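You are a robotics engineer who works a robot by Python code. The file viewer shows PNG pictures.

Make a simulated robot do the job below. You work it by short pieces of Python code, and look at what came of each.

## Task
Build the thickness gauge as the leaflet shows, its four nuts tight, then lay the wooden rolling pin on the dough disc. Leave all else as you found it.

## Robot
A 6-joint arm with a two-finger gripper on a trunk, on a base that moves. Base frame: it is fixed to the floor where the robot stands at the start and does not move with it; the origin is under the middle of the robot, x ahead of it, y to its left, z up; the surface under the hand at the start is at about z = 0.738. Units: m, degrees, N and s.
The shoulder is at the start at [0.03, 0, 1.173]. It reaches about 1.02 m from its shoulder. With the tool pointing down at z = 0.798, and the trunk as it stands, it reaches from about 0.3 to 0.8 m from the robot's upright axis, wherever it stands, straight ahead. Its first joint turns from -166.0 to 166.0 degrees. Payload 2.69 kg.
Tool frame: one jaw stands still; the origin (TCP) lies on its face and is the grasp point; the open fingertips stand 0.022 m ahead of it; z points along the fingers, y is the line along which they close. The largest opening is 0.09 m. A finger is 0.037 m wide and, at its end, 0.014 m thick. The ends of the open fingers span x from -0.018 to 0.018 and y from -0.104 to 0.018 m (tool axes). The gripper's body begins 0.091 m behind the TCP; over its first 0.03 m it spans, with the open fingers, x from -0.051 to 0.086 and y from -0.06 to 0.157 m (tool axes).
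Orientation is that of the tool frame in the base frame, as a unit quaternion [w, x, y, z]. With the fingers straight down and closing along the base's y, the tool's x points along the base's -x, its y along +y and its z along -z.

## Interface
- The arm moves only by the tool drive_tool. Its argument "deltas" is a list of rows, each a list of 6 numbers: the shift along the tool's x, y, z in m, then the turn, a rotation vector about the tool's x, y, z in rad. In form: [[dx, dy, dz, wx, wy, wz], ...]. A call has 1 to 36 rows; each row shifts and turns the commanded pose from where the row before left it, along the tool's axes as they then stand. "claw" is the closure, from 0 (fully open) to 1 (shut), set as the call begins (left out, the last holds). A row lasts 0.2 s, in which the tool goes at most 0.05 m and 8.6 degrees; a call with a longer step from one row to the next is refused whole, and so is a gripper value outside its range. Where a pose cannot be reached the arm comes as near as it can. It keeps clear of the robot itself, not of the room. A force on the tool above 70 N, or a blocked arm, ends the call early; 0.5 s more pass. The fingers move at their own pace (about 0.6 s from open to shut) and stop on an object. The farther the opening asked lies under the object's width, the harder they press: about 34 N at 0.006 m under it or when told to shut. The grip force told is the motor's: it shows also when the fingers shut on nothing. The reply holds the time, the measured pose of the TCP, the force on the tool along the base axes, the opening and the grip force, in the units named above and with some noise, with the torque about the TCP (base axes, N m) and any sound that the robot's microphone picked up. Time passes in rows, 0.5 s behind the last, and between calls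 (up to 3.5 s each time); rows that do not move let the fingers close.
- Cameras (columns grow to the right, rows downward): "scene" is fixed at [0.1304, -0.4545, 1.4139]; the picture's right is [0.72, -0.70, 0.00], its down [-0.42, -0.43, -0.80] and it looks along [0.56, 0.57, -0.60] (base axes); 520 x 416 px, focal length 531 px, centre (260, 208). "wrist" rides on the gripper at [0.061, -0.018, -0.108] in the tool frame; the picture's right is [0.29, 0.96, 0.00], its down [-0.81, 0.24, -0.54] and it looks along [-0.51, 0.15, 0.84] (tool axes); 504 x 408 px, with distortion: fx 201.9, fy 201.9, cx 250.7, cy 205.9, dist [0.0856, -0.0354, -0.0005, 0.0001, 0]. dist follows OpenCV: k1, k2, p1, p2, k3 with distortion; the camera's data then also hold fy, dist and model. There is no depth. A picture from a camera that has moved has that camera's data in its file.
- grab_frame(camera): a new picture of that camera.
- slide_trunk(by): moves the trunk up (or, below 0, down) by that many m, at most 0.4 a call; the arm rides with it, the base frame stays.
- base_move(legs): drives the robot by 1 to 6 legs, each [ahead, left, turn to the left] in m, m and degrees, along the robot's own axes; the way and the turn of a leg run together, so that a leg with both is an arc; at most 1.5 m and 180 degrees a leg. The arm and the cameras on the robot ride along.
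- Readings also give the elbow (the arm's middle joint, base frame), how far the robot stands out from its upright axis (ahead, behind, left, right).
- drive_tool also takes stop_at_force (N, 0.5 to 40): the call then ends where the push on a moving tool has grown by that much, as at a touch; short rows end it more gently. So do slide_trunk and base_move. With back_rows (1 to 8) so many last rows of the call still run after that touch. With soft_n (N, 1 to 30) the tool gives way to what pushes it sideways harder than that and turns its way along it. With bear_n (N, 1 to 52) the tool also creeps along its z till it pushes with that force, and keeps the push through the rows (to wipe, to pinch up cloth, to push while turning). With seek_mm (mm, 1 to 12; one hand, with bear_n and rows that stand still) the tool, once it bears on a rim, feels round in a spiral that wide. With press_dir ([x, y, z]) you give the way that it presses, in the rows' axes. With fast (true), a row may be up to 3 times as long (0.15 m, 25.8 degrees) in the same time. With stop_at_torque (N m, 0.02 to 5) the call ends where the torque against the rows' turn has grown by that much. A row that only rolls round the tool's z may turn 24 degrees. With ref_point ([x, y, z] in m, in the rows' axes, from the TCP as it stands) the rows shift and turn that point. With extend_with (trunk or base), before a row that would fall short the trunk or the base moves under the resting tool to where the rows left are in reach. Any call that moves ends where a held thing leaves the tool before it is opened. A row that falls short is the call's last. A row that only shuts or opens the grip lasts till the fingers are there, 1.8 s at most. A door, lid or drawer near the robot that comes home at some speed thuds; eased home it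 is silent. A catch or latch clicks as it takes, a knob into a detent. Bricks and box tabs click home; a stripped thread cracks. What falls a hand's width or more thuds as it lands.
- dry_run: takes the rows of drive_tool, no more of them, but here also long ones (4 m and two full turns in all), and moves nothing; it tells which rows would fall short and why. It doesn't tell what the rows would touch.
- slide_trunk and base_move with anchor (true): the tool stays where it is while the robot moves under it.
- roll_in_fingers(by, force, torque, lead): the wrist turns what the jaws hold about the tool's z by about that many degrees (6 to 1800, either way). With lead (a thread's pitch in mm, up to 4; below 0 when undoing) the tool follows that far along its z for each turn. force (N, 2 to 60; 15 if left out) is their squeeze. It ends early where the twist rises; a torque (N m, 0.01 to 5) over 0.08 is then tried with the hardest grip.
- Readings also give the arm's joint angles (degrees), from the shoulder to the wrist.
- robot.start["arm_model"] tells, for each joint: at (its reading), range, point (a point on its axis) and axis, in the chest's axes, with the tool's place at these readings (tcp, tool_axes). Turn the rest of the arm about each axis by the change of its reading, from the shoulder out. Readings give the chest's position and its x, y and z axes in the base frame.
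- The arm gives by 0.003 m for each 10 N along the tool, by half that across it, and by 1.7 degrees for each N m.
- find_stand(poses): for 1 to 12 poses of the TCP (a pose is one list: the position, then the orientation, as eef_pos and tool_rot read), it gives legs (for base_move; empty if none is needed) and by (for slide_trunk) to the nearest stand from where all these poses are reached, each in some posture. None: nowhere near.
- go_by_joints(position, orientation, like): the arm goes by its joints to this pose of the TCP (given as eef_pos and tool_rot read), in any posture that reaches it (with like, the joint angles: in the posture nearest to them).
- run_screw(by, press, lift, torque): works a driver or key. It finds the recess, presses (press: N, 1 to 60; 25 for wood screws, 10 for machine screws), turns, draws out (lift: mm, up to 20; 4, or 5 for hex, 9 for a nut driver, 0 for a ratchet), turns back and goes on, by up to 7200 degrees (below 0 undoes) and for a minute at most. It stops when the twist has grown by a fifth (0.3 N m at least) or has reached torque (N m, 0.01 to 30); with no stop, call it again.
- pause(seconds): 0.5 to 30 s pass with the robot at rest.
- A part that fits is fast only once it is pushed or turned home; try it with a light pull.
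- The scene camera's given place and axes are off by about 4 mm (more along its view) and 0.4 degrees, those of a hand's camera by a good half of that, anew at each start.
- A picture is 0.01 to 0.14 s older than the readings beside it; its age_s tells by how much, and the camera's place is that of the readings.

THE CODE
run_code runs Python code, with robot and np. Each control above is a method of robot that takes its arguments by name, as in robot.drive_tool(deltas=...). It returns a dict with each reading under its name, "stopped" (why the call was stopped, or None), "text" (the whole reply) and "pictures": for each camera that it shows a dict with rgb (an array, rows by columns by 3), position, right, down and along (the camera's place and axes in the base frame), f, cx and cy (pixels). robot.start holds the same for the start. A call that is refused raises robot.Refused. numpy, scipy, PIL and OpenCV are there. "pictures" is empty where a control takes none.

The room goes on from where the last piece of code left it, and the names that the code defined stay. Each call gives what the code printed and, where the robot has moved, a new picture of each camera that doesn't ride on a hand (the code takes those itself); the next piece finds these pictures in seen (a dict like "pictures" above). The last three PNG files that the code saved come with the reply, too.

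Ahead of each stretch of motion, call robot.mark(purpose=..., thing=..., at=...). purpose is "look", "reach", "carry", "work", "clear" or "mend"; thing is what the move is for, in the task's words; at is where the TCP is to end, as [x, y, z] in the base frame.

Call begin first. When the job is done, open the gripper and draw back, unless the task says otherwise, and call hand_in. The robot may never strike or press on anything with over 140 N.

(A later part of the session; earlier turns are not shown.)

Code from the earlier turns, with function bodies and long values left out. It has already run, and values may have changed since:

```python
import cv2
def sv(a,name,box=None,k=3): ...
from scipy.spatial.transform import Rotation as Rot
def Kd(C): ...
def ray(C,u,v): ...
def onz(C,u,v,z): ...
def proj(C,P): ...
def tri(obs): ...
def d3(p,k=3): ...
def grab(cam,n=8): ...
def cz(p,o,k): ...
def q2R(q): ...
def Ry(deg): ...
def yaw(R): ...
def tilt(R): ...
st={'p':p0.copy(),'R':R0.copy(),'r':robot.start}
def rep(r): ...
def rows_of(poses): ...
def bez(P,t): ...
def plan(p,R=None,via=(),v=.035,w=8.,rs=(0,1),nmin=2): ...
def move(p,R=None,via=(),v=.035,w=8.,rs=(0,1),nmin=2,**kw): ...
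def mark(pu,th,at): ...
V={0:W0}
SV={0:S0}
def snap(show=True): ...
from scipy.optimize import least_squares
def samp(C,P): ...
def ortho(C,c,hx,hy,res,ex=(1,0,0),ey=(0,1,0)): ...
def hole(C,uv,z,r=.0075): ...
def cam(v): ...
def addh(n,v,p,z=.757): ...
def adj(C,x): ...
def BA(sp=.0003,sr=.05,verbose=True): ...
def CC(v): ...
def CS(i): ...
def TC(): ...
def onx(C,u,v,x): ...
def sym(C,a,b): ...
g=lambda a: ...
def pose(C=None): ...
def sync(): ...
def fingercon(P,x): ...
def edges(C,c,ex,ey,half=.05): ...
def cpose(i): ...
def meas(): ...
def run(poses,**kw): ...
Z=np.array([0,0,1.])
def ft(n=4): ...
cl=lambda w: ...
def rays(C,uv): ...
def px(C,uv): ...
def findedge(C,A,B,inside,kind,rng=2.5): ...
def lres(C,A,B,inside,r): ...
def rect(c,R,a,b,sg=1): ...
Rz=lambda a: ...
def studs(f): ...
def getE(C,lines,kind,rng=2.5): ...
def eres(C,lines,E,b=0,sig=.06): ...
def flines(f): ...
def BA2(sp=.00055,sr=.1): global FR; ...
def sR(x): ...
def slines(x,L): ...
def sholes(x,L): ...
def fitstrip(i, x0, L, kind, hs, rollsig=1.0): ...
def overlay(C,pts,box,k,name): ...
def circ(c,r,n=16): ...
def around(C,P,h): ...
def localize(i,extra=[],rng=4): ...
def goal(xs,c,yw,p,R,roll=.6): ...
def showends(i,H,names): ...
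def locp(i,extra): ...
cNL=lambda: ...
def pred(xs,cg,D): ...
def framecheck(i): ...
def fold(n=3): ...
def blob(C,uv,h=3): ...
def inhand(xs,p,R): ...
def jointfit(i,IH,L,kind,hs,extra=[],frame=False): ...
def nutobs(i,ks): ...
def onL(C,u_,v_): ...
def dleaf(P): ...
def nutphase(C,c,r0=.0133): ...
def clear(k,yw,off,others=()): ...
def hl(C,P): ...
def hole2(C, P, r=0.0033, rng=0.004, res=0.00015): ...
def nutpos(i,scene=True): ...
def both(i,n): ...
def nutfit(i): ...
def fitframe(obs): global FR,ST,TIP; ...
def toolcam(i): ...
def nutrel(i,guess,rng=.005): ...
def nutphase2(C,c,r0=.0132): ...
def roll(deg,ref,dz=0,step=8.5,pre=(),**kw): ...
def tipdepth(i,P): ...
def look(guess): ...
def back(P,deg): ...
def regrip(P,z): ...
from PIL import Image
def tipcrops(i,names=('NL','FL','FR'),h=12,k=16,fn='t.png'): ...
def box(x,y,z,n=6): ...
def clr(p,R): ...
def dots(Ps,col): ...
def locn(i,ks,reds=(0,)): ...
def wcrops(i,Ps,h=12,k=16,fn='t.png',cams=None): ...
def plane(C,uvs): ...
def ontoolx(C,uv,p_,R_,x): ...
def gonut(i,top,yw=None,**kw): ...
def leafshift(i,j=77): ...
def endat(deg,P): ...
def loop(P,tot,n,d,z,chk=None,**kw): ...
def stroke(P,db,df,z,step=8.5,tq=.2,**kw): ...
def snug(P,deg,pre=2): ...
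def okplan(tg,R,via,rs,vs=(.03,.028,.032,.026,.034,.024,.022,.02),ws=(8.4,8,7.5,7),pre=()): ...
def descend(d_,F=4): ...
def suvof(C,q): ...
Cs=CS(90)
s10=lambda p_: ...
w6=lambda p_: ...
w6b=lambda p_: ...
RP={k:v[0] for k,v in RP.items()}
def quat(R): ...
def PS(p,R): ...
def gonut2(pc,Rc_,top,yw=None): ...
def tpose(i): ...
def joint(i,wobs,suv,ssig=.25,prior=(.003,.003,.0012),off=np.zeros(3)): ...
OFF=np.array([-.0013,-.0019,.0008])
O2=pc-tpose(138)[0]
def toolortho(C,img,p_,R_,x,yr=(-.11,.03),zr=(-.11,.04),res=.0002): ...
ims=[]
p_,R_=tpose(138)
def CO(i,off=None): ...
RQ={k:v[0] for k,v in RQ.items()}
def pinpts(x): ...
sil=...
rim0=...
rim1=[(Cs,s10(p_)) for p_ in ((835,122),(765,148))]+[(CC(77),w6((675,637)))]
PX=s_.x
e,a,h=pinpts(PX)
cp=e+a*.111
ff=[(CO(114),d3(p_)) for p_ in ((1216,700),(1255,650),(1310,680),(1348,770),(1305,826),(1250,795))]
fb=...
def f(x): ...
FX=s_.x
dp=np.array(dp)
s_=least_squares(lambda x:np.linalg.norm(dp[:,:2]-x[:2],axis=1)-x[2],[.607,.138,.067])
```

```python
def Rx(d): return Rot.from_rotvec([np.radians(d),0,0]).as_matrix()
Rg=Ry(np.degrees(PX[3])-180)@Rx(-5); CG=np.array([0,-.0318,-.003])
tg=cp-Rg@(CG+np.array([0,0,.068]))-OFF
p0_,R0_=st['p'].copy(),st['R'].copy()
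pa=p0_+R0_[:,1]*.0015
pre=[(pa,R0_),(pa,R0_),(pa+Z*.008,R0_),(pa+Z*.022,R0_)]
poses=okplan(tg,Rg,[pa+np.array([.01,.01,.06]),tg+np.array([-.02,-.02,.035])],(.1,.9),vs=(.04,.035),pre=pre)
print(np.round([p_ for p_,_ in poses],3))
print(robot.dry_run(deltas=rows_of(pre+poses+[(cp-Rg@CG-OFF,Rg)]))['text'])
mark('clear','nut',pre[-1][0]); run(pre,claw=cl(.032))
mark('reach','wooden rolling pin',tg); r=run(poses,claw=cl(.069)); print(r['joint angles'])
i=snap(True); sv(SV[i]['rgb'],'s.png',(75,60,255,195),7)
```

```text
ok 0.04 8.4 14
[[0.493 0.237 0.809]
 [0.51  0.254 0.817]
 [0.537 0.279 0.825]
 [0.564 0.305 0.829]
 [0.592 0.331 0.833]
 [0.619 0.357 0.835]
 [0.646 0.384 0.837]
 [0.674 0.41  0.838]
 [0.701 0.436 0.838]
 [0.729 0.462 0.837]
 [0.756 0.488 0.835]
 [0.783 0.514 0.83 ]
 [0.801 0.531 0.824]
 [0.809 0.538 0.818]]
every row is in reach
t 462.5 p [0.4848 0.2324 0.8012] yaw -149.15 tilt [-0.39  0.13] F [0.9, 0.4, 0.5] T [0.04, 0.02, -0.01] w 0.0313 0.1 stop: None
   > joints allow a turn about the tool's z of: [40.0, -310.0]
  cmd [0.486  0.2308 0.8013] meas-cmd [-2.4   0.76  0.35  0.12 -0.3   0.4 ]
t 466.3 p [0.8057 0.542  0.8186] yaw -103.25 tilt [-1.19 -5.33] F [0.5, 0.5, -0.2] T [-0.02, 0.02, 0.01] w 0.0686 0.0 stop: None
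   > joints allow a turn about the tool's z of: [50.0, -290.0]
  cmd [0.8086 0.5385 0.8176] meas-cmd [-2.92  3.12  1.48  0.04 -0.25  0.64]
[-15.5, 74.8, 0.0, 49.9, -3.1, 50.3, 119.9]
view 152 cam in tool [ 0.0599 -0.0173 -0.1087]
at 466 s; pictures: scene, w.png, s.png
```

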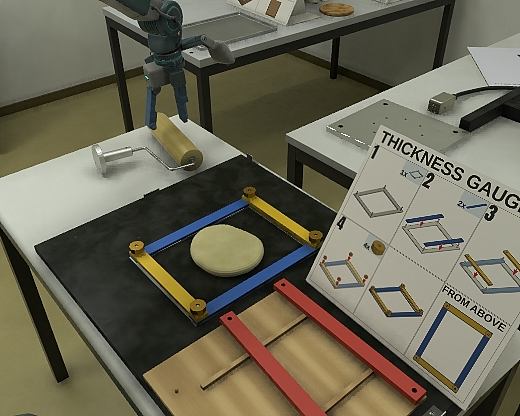

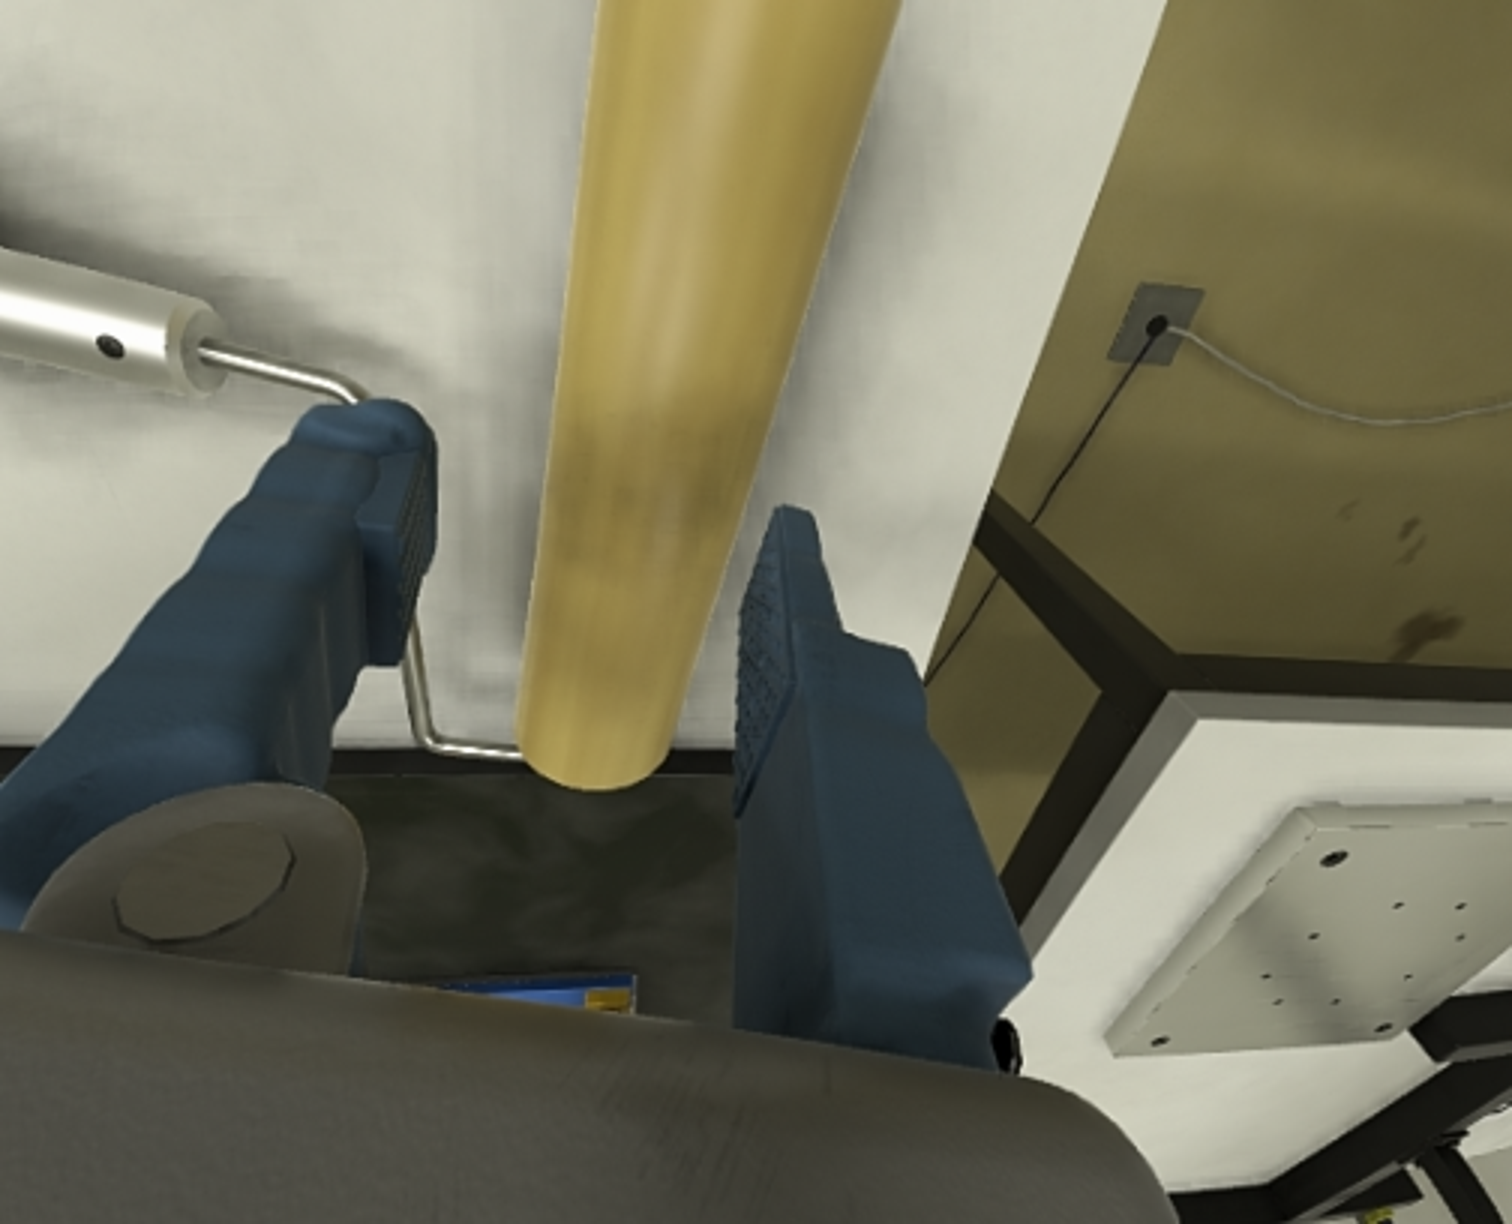

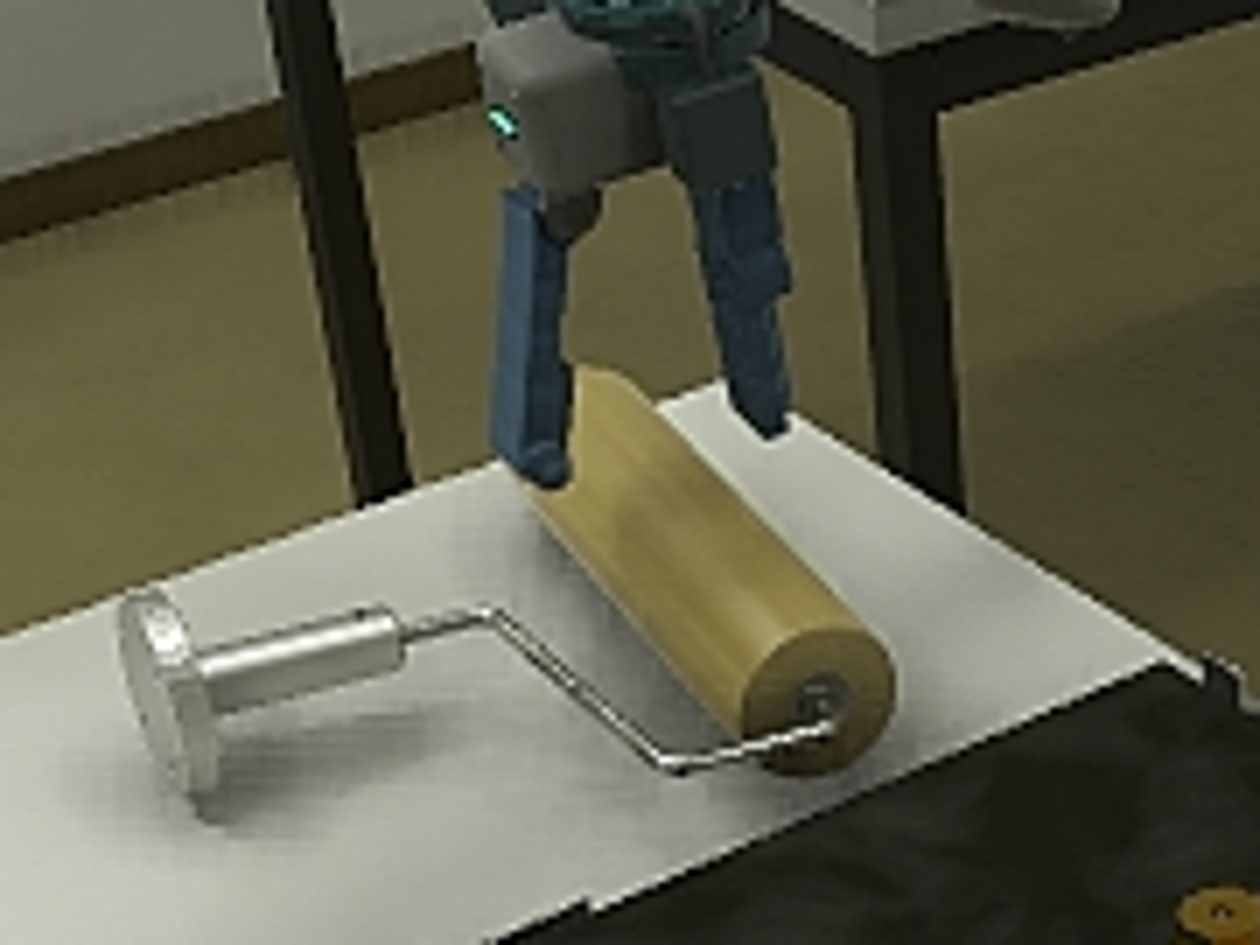

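```python
def rolledges(i,rows):
    im=V[i]['rgb'].astype(float); ye=(im[...,0]-im[...,2])/(im[...,0]+im[...,2]+1); out=[]
    for v,uc in rows:
        L_=ye[v]; t=(L_[uc-3:uc+4].mean()+.03)/2
        for sg in (-1,1):
            u_=uc
            while L_[u_+sg]>t: u_+=sg
            out.append((u_+sg*(L_[u_]-t)/(L_[u_]-L_[u_+sg]),v))
    return out
C=CO(152); pm,Rm=tpose(152); pm=pm+OFF
eg=rolledges(152,[(10,215),(50,210),(100,205),(150,200),(190,200),(235,195)]); print(np.round(eg,1))
def f(x):
    a_=np.array([np.cos(x[1]),np.sin(x[1]),0]); c=cp+h*x[0]; res=[]
    for uv in eg:
        d=np.array(ray(C,*uv)); n=np.cross(d,a_); n/=np.linalg.norm(n); res.append(abs(n@(c-C['position']))-x[2])
    return np.array(res)*1e3
s_=least_squares(f,[0,PX[3],.029],x_scale=1e-3); print(s_.x,np.degrees(s_.x[1]),np.round(s_.fun,1))
hq=onz(C,*d3((205,350)),.7543); print('h1',(hq-cp)@a,(hq-cp)@h)
cp2=cp+h*s_.x[0]+a*((hq-cp)@a); az2=np.degrees(s_.x[1]); rr=s_.x[2]
print('in tool',Rm.T@(cp2-pm),yaw(Rm))
```

```text
[[198.5  10. ]
 [296.6  10. ]
 [193.9  50. ]
 [284.4  50. ]
 [188.3 100. ]
 [268.9 100. ]
 [183.1 150. ]
 [253.2 150. ]
 [178.6 190. ]
 [240.4 190. ]
 [172.5 235. ]
 [226.5 235. ]]
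[0.0022 1.3339 0.0292] 76.42510625409062 [ 0.1  0.1  0.2  0.2  0.3  0.2 -0.   0.  -0.3 -0.3 -0.2 -0.2]
h1 0.0007624926695967481 0.11171829365912535
in tool [-0.001  -0.031   0.0669] -103.22319142437007
at 466 s; pictures: none, as the robot has not moved
```

```python
p0_=st['p'].copy(); tg=p0_+Rm@np.array([-.001,.0008,.0709]); Rt=Rot.from_rotvec([0,0,np.radians(-.35)]).as_matrix()@st['R']
mark('reach','wooden rolling pin',tg)
r=move(tg,Rt,v=.012,stop_at_force=4)
if not r['stopped']:
    tg=st['p']-Rt[:,1]*.002
    mark('reach','wooden rolling pin',tg)
    r=run([(tg,Rt),(tg,Rt)],claw=cl(.060))
    r=run([(tg,Rt),(tg,Rt)],claw=cl(.045))
i=snap(True); sv(SV[i]['rgb'],'s.png',(75,60,255,195),7)
```

```text
t 469.7 p [0.8124 0.5404 0.7497] yaw -103.66 tilt [-1.19 -5.17] F [0.5, -0.3, 0.4] T [0.02, 0.02, 0.0] w 0.0686 0.1 stop: None
   > joints allow a turn about the tool's z of: [50.0, -290.0]
  cmd [0.8155 0.5359 0.7471] meas-cmd [-3.14  4.13  2.69  0.08 -0.25  0.55]
t 470.1 p [0.8119 0.5401 0.748 ] yaw -103.66 tilt [-1.19 -5.17] F [3.2, -1.7, -0.2] T [-0.03, -0.09, 0.02] w 0.0622 8.4 stop: None
   > joints allow a turn about the tool's z of: [50.0, -290.0]
  cmd [0.8136 0.5364 0.7469] meas-cmd [-2.25  2.99  1.85 -0.08 -0.22  0.53]
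t 470.9 p [0.8105 0.5394 0.7488] yaw -103.58 tilt [-1.26 -5.07] F [0.3, -1.4, -0.1] T [-0.23, 0.09, -0.07] w 0.0616 32.9 stop: None
   > mean force: [1.51, -1.33, -0.35]
   > joints allow a turn about the tool's z of: [50.0, -290.0]
  cmd [0.8136 0.5364 0.7469] meas-cmd [-3.03  2.69  1.95 -0.19 -0.18  0.54]
view 153 cam in tool [ 0.0605 -0.0177 -0.1076]
at 471 s; pictures: scene, w.png, s.png
```

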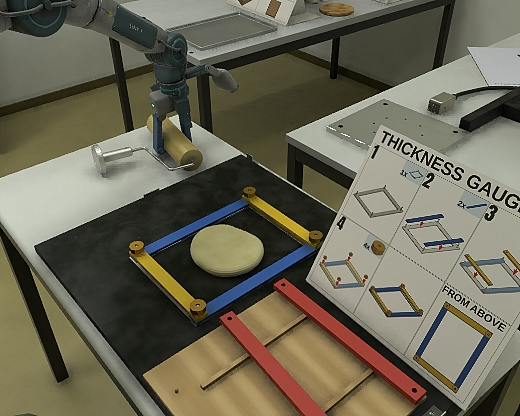

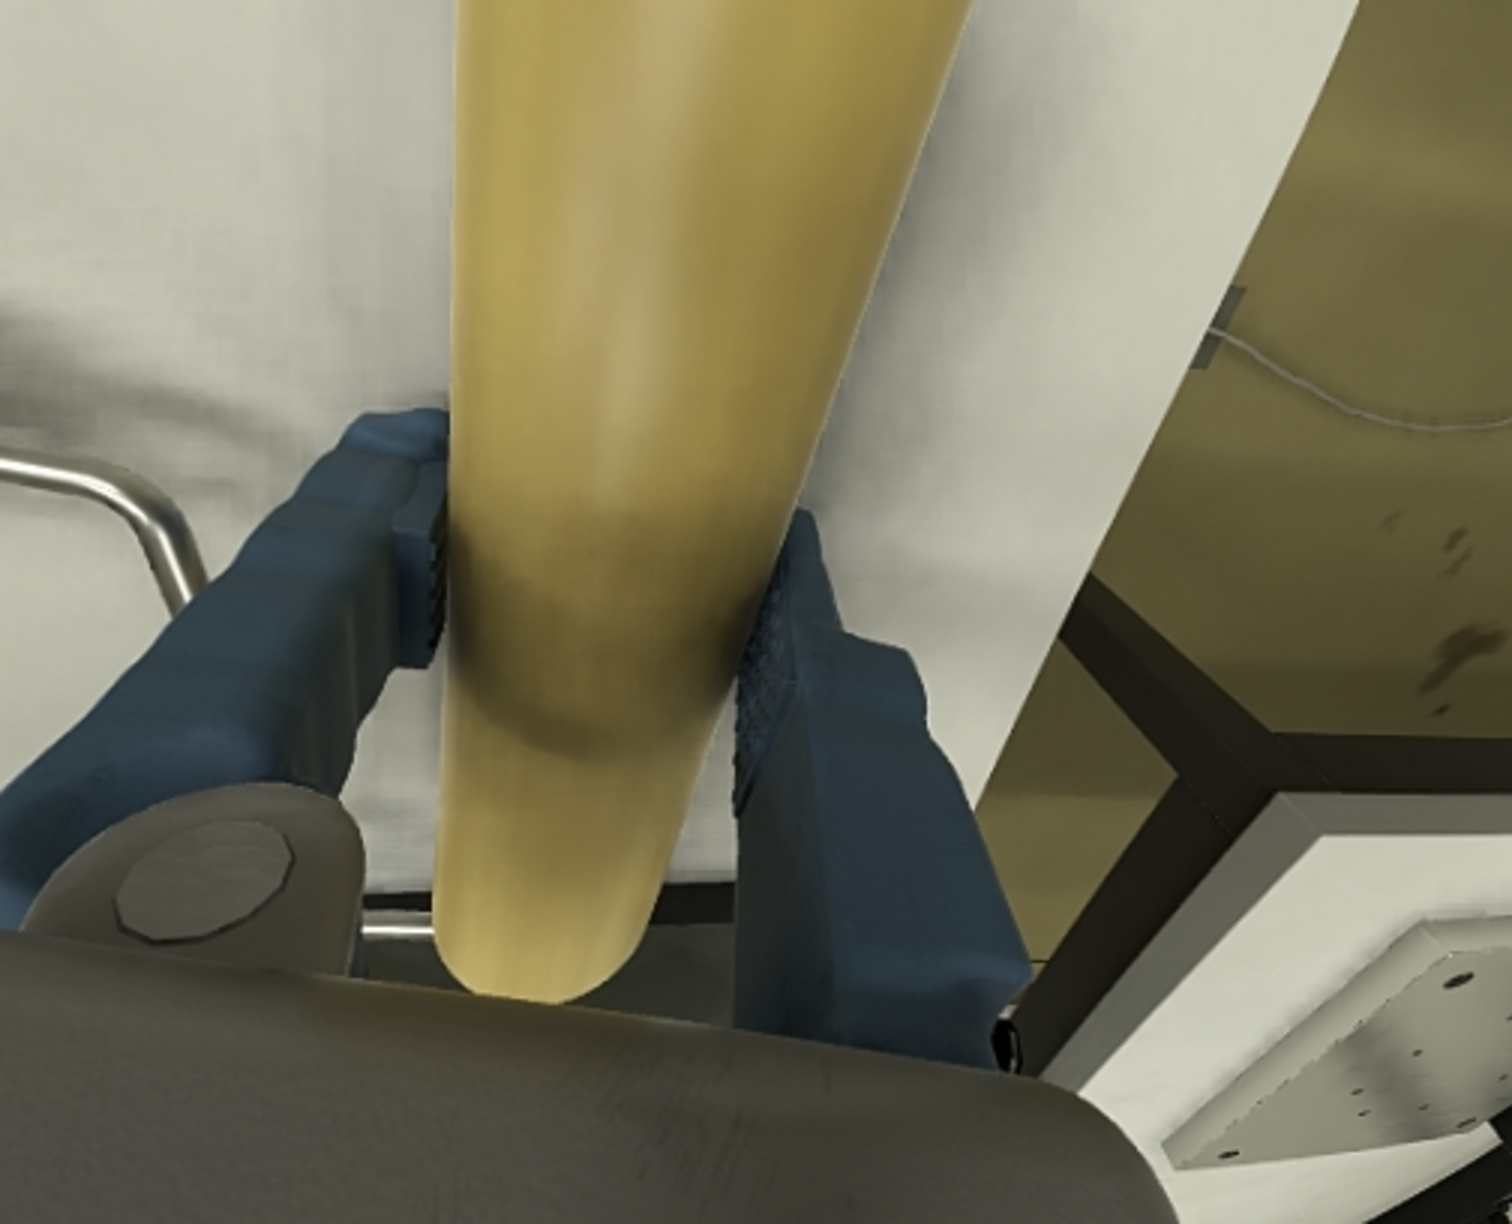

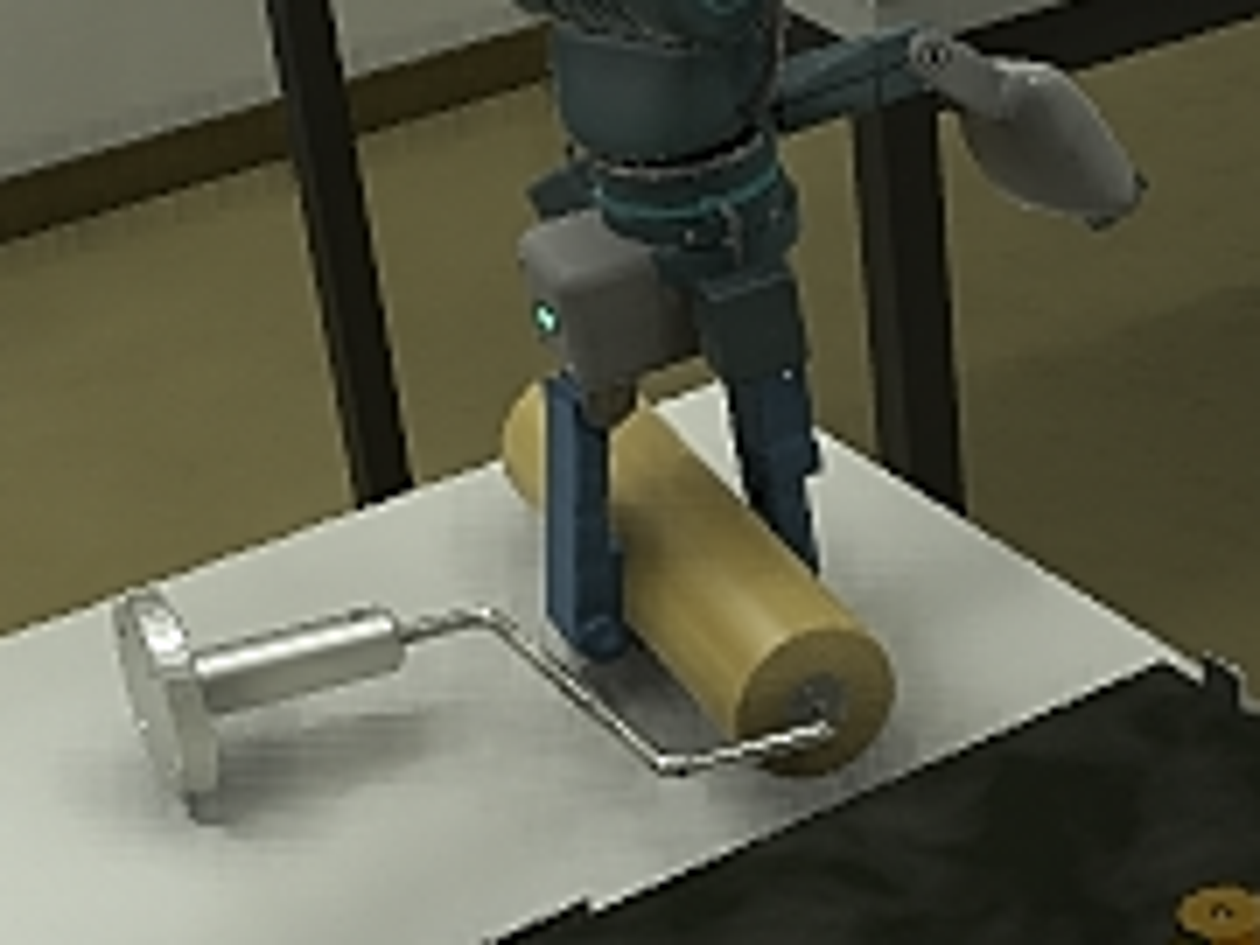

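```python
p0_=st['p'].copy(); Rt=st['R'].copy()
mark('carry','wooden rolling pin',p0_+Z*.018)
r=run([(p0_+Z*z_,Rt) for z_ in (.002,.006,.011,.016,.018)])
i=snap(True); sv(SV[i]['rgb'],'s.png',(75,60,255,195),7); print(r['text'])
```

```text
t 473.0 p [0.8099 0.5404 0.7674] yaw -103.66 tilt [-1.19 -5.17] F [1.3, -0.5, -5.8] T [0.02, -0.12, -0.05] w 0.0616 32.8 stop: None
   > joints allow a turn about the tool's z of: [50.0, -290.0]
  cmd [0.8136 0.5364 0.7649] meas-cmd [-3.94  4.03  3.08  0.14 -0.27  0.46]
view 154 cam in tool [ 0.0606 -0.0182 -0.109 ]
clock: 473.0
eef_pos: [0.8099, 0.5404, 0.7674]
tool_rot: [0.036, 0.785, 0.617, 0.029]
wrist_force: [1.3, -0.5, -5.8]
torque: [0.02, -0.12, -0.05]
gripper_width: 0.0616
finger_force: 32.8
joint angles: [-15.3, 81.5, 0.0, 43.9, -3.2, 49.5, 120.3]
elbow: [0.4641, 0.4603, 1.1918]
joints allow a turn about the tool's z of: [50.0, -290.0]
trunk travel left (down, up): [-0.241, 0.299]
robot x, y, heading: [0.0419, 0.3618, -0.8]
stands out: [0.924, 0.27, 0.282, 0.27]
chest position: [0.0483, 0.3603, 1.1721]
chest axes: [[0.9999, -0.0115, -0.0049], [0.0115, 0.9999, -0.0012], [0.0049, 0.0012, 1.0]]
at 473 s; pictures: scene, w.png, s.png
```

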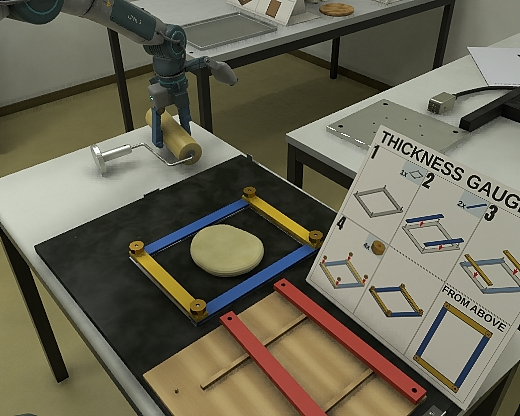

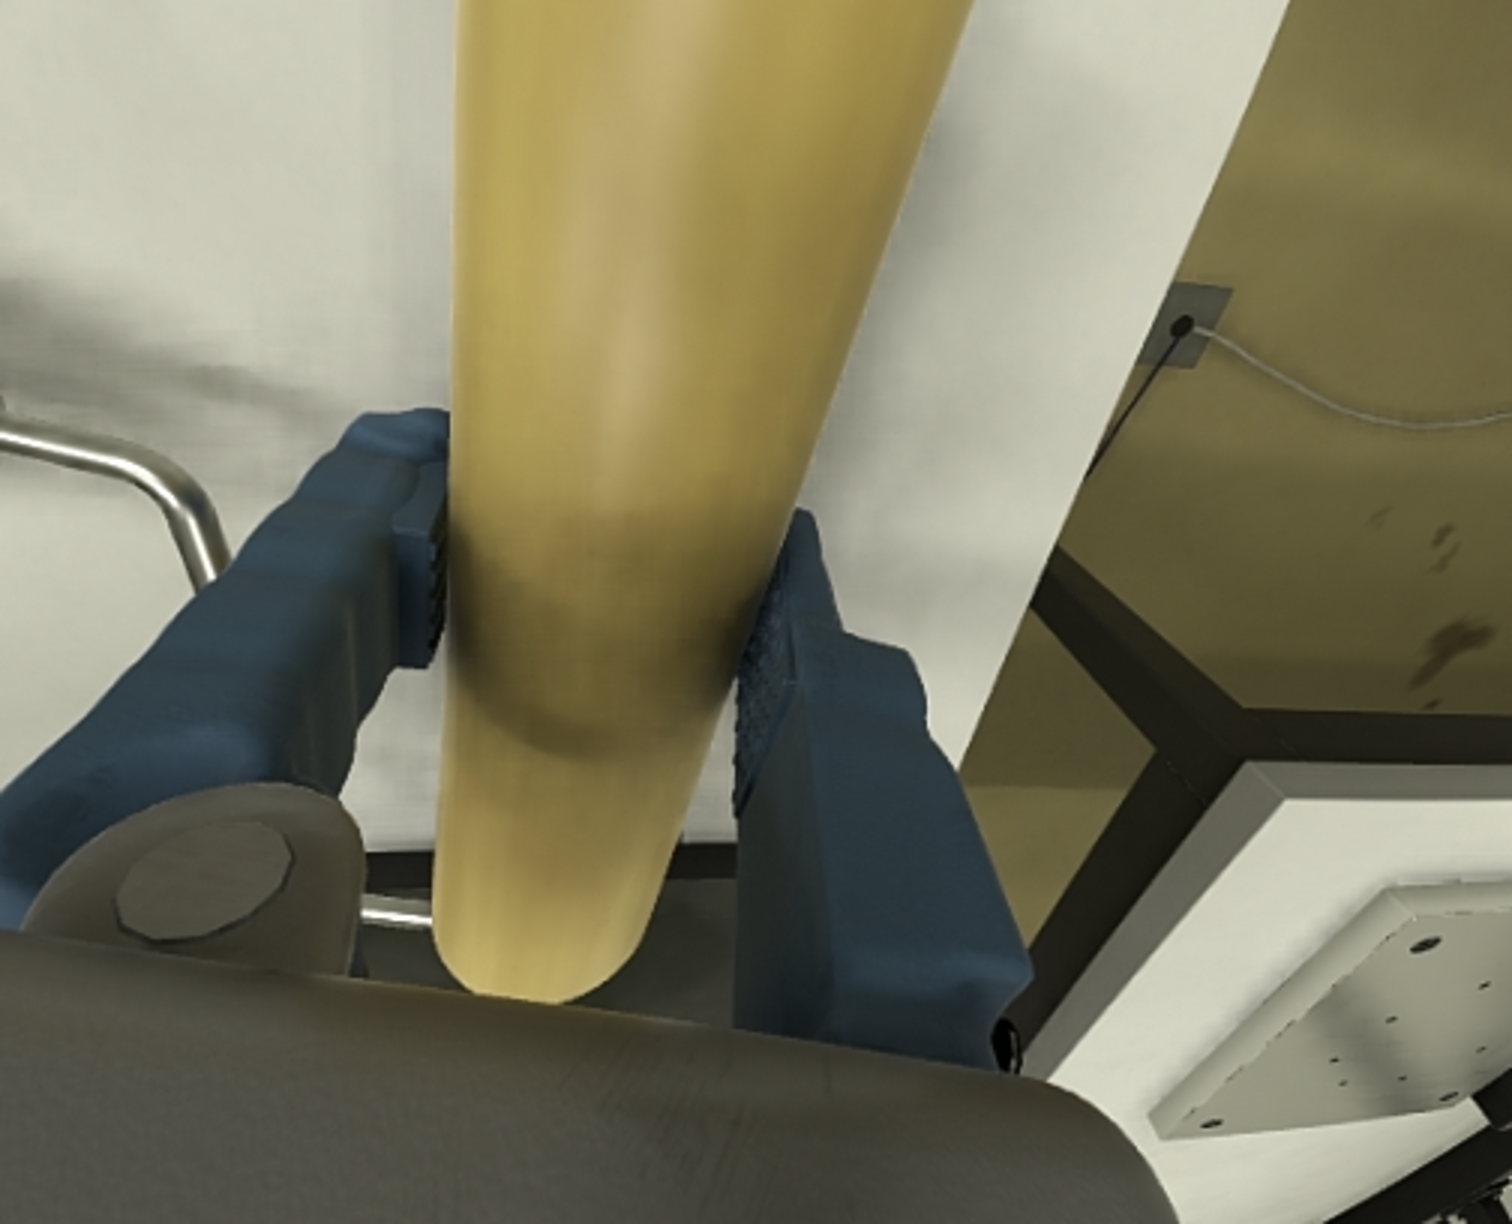

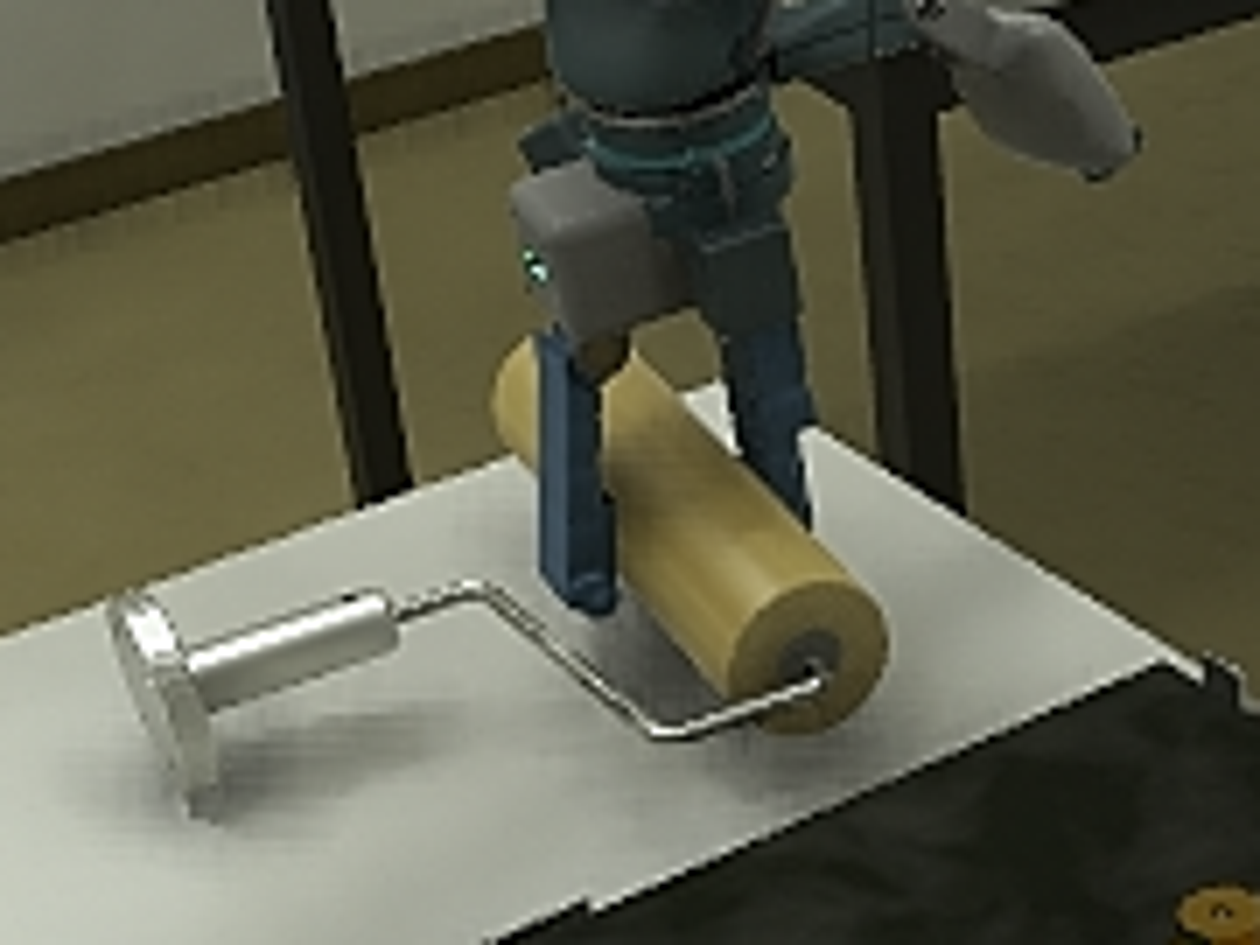

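```python
def arc(p0_,ex_,rho,a0,a1,n):
    t=np.linspace(0,1,n+1)[1:]; s=t-np.sin(2*np.pi*t)/(2*np.pi)*.8
    A=np.radians(a0+(a1-a0)*s); a0=np.radians(a0)
    return [p0_+rho*((np.cos(q)-np.cos(a0))*ex_+(np.sin(q)-np.sin(a0))*Z) for q in A]
a=np.array([np.cos(np.radians(az2)),np.sin(np.radians(az2)),0]); h=np.array([-a[1],a[0],0])
zt0=np.mean([.7488,.7467+.002,tpose(153)[0][2]]); print(zt0)
pts_=arc(st['p'].copy(),-h,.1971,14,68,12); poses=[(p_,Rt) for p_ in pts_]
t_=robot.dry_run(deltas=rows_of(poses))['text']; print(t_)
mark('carry','wooden rolling pin',pts_[-1])
r=run(poses)
i=snap(True); sv(SV[i]['rgb'],'s.png',(55,50,235,195),7)
```

```text
0.7488094626269794
every row is in reach
t 476.4 p [0.6948 0.5671 0.9009] yaw -103.57 tilt [-1.01 -5.02] F [0.3, 0.7, -5.3] T [-0.04, -0.18, 0.0] w 0.0616 32.7 stop: None
   > joints allow a turn about the tool's z of: [40.0, -300.0]
  cmd [0.6994 0.564  0.9   ] meas-cmd [-4.53  3.01  0.98  0.11 -0.33  0.59]
view 155 cam in tool [ 0.0607 -0.018  -0.1076]
at 476 s; pictures: scene, w.png, s.png
```

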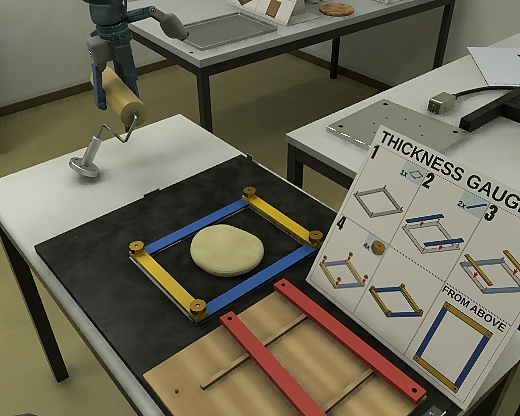

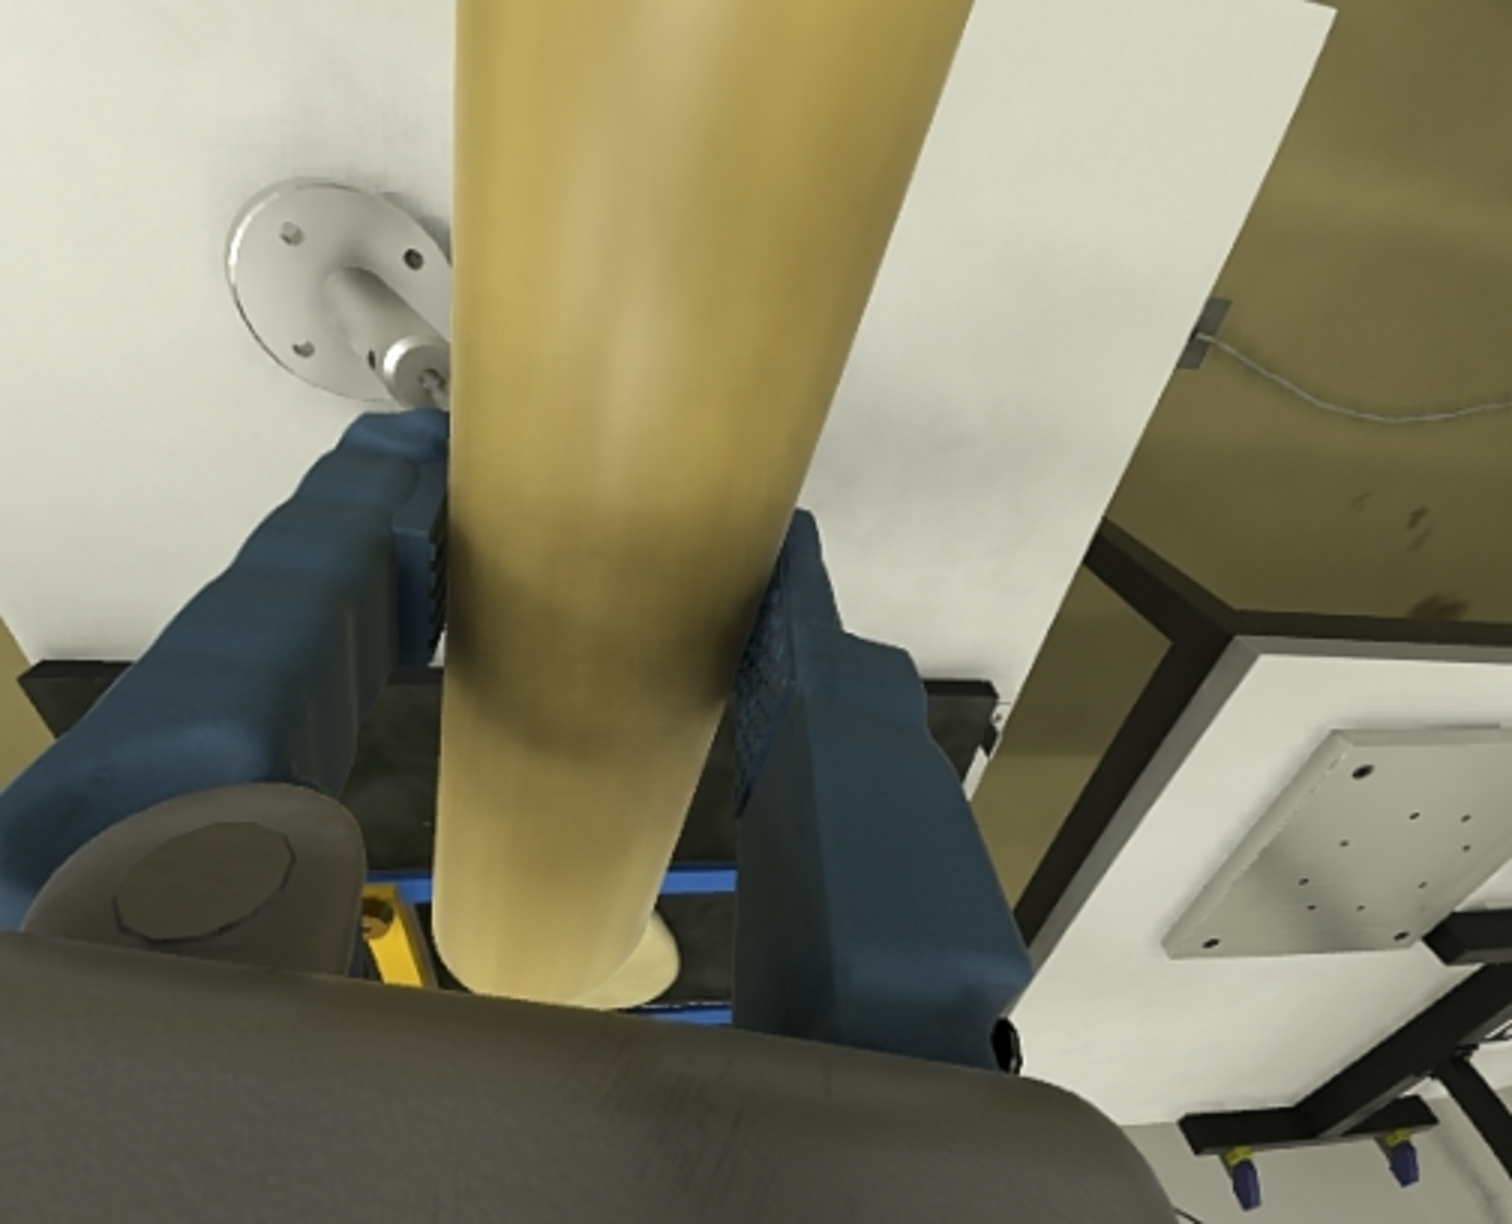

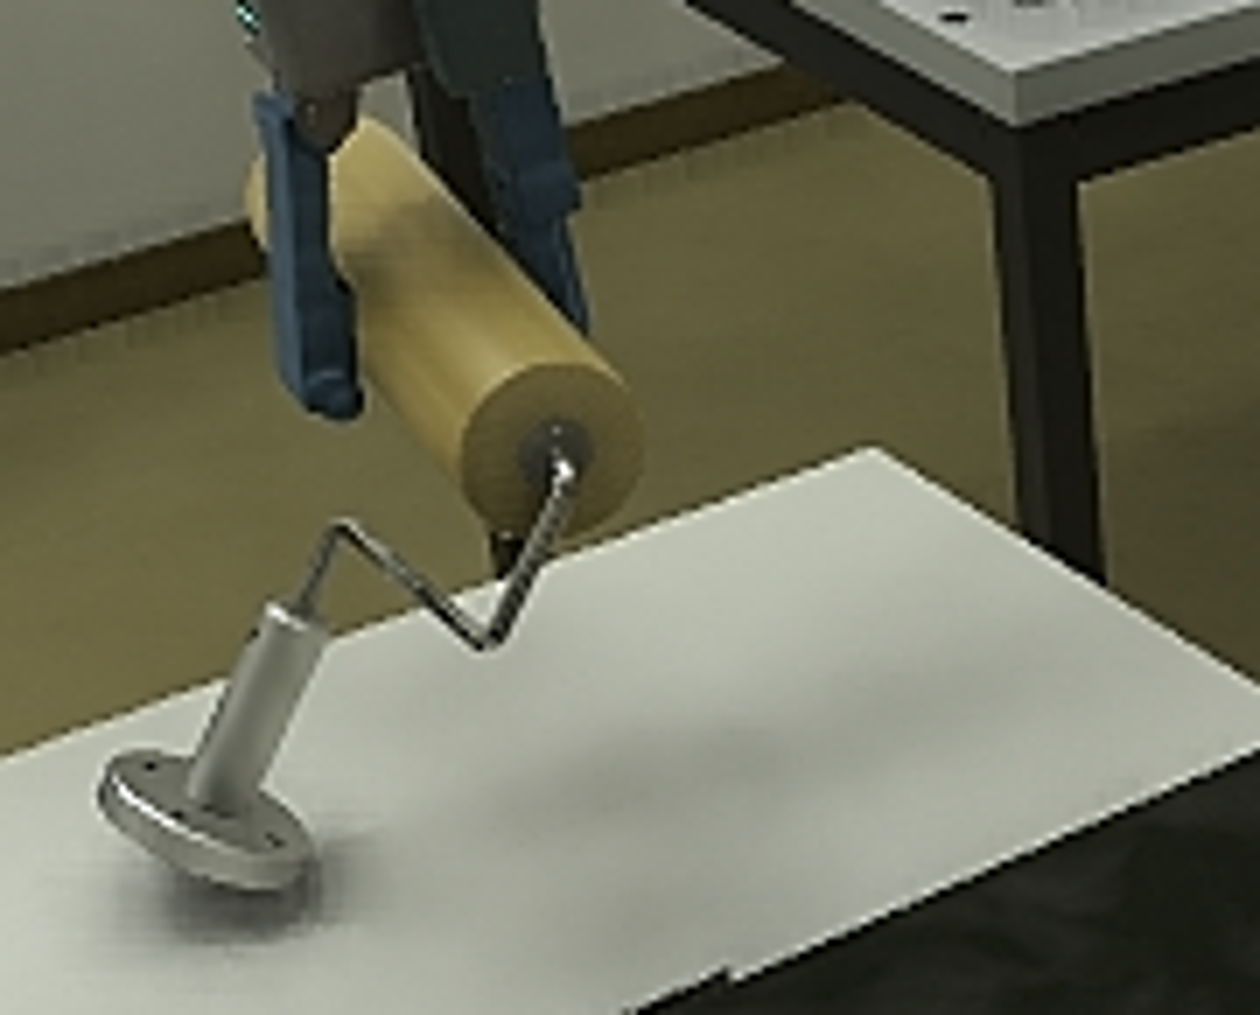

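```python
s7=lambda p_:cz(p_,(55,50),7)
def ona(C,uv,q):
    d=np.array(ray(C,*uv)); o=np.array(C['position']); return o+d*((q-o)@a)/(d@a)
pm,Rm=tpose(155); CR=np.array([0,-.0295,-.003]); cR=pm+OFF+Rm@CR
e0=ona(CS(153),cz((815,702),(75,60),7),cp2-a*.111); e1=ona(CS(155),s7((553,452)),cR-a*.111)
fc=ona(CS(155),s7((213,801)),cR); fc2=ona(CO(155),d3((358,303)),cR); print(tri([(CS(155),*s7((213,801))),(CO(155),*d3((358,303)))]))
print('axis',cR,e1+a*.111,e0+a*.111,'flange',fc,fc2)
for ax_ in (cR,e1+a*.111):
    d=fc-ax_; ph=np.arctan2(-d[2],d@h); print('phi',np.degrees(ph),'front len',np.hypot(d[2],d@h))
H_=e1[2]-e0[2]+.0292; print('H',H_,'L',(H_-.0345*np.cos(ph))/np.sin(ph), 'H by arm',.9009-.7488+.0292)
print(ona(CS(155),s7((300,878)),cR)-e1-a*.111)
```

```text
(array([0.5654, 0.5963, 0.7508]), [array([-0.8, -0.1]), array([1.9, 1. ])])
axis [0.6649 0.572  0.9021] [0.6669 0.5715 0.9002] [0.7817 0.5437 0.7503] flange [0.5668 0.5957 0.7502] [0.5624 0.5967 0.7478]
phi 56.41043740750351 front len 0.18239021648787074
phi 55.540814828523324 front len 0.18198793731497845
H 0.1790932179858734 L 0.1935315464646703 H by arm 0.18130000000000002
[-0.0786  0.019  -0.1883]
at 476 s; pictures: none, as the robot has not moved
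```

```python
pts_=arc(st['p'].copy(),-h,.1971,66,100,9); pts_=[p_+Z*.001*(k+1)/9 for k,p_ in enumerate(pts_)]
pts_+=[pts_[-1]+Z*z_ for z_ in (.002,.007,.016,.026,.034,.038)]
poses=[(p_,Rt) for p_ in pts_]
t_=robot.dry_run(deltas=rows_of(poses))['text']; print(t_)
mark('carry','wooden rolling pin',pts_[-1])
r=run(poses)
i=snap(True); sv(SV[i]['rgb'],'s.png',(15,30,195,195),7)
```

```text
every row is in reach
t 479.9 p [0.5827 0.5926 0.9528] yaw -103.57 tilt [-1.13 -5.41] F [-0.1, 0.4, -7.3] T [-0.04, -0.22, -0.03] w 0.0616 32.2 stop: None
   > joints allow a turn about the tool's z of: [30.0, -300.0]
  cmd [0.5882 0.5908 0.953 ] meas-cmd [-6.13  1.22 -0.15  0.02 -0.41  0.56]
view 156 cam in tool [ 0.0596 -0.0185 -0.1078]
at 480 s; pictures: scene, w.png, s.png
```

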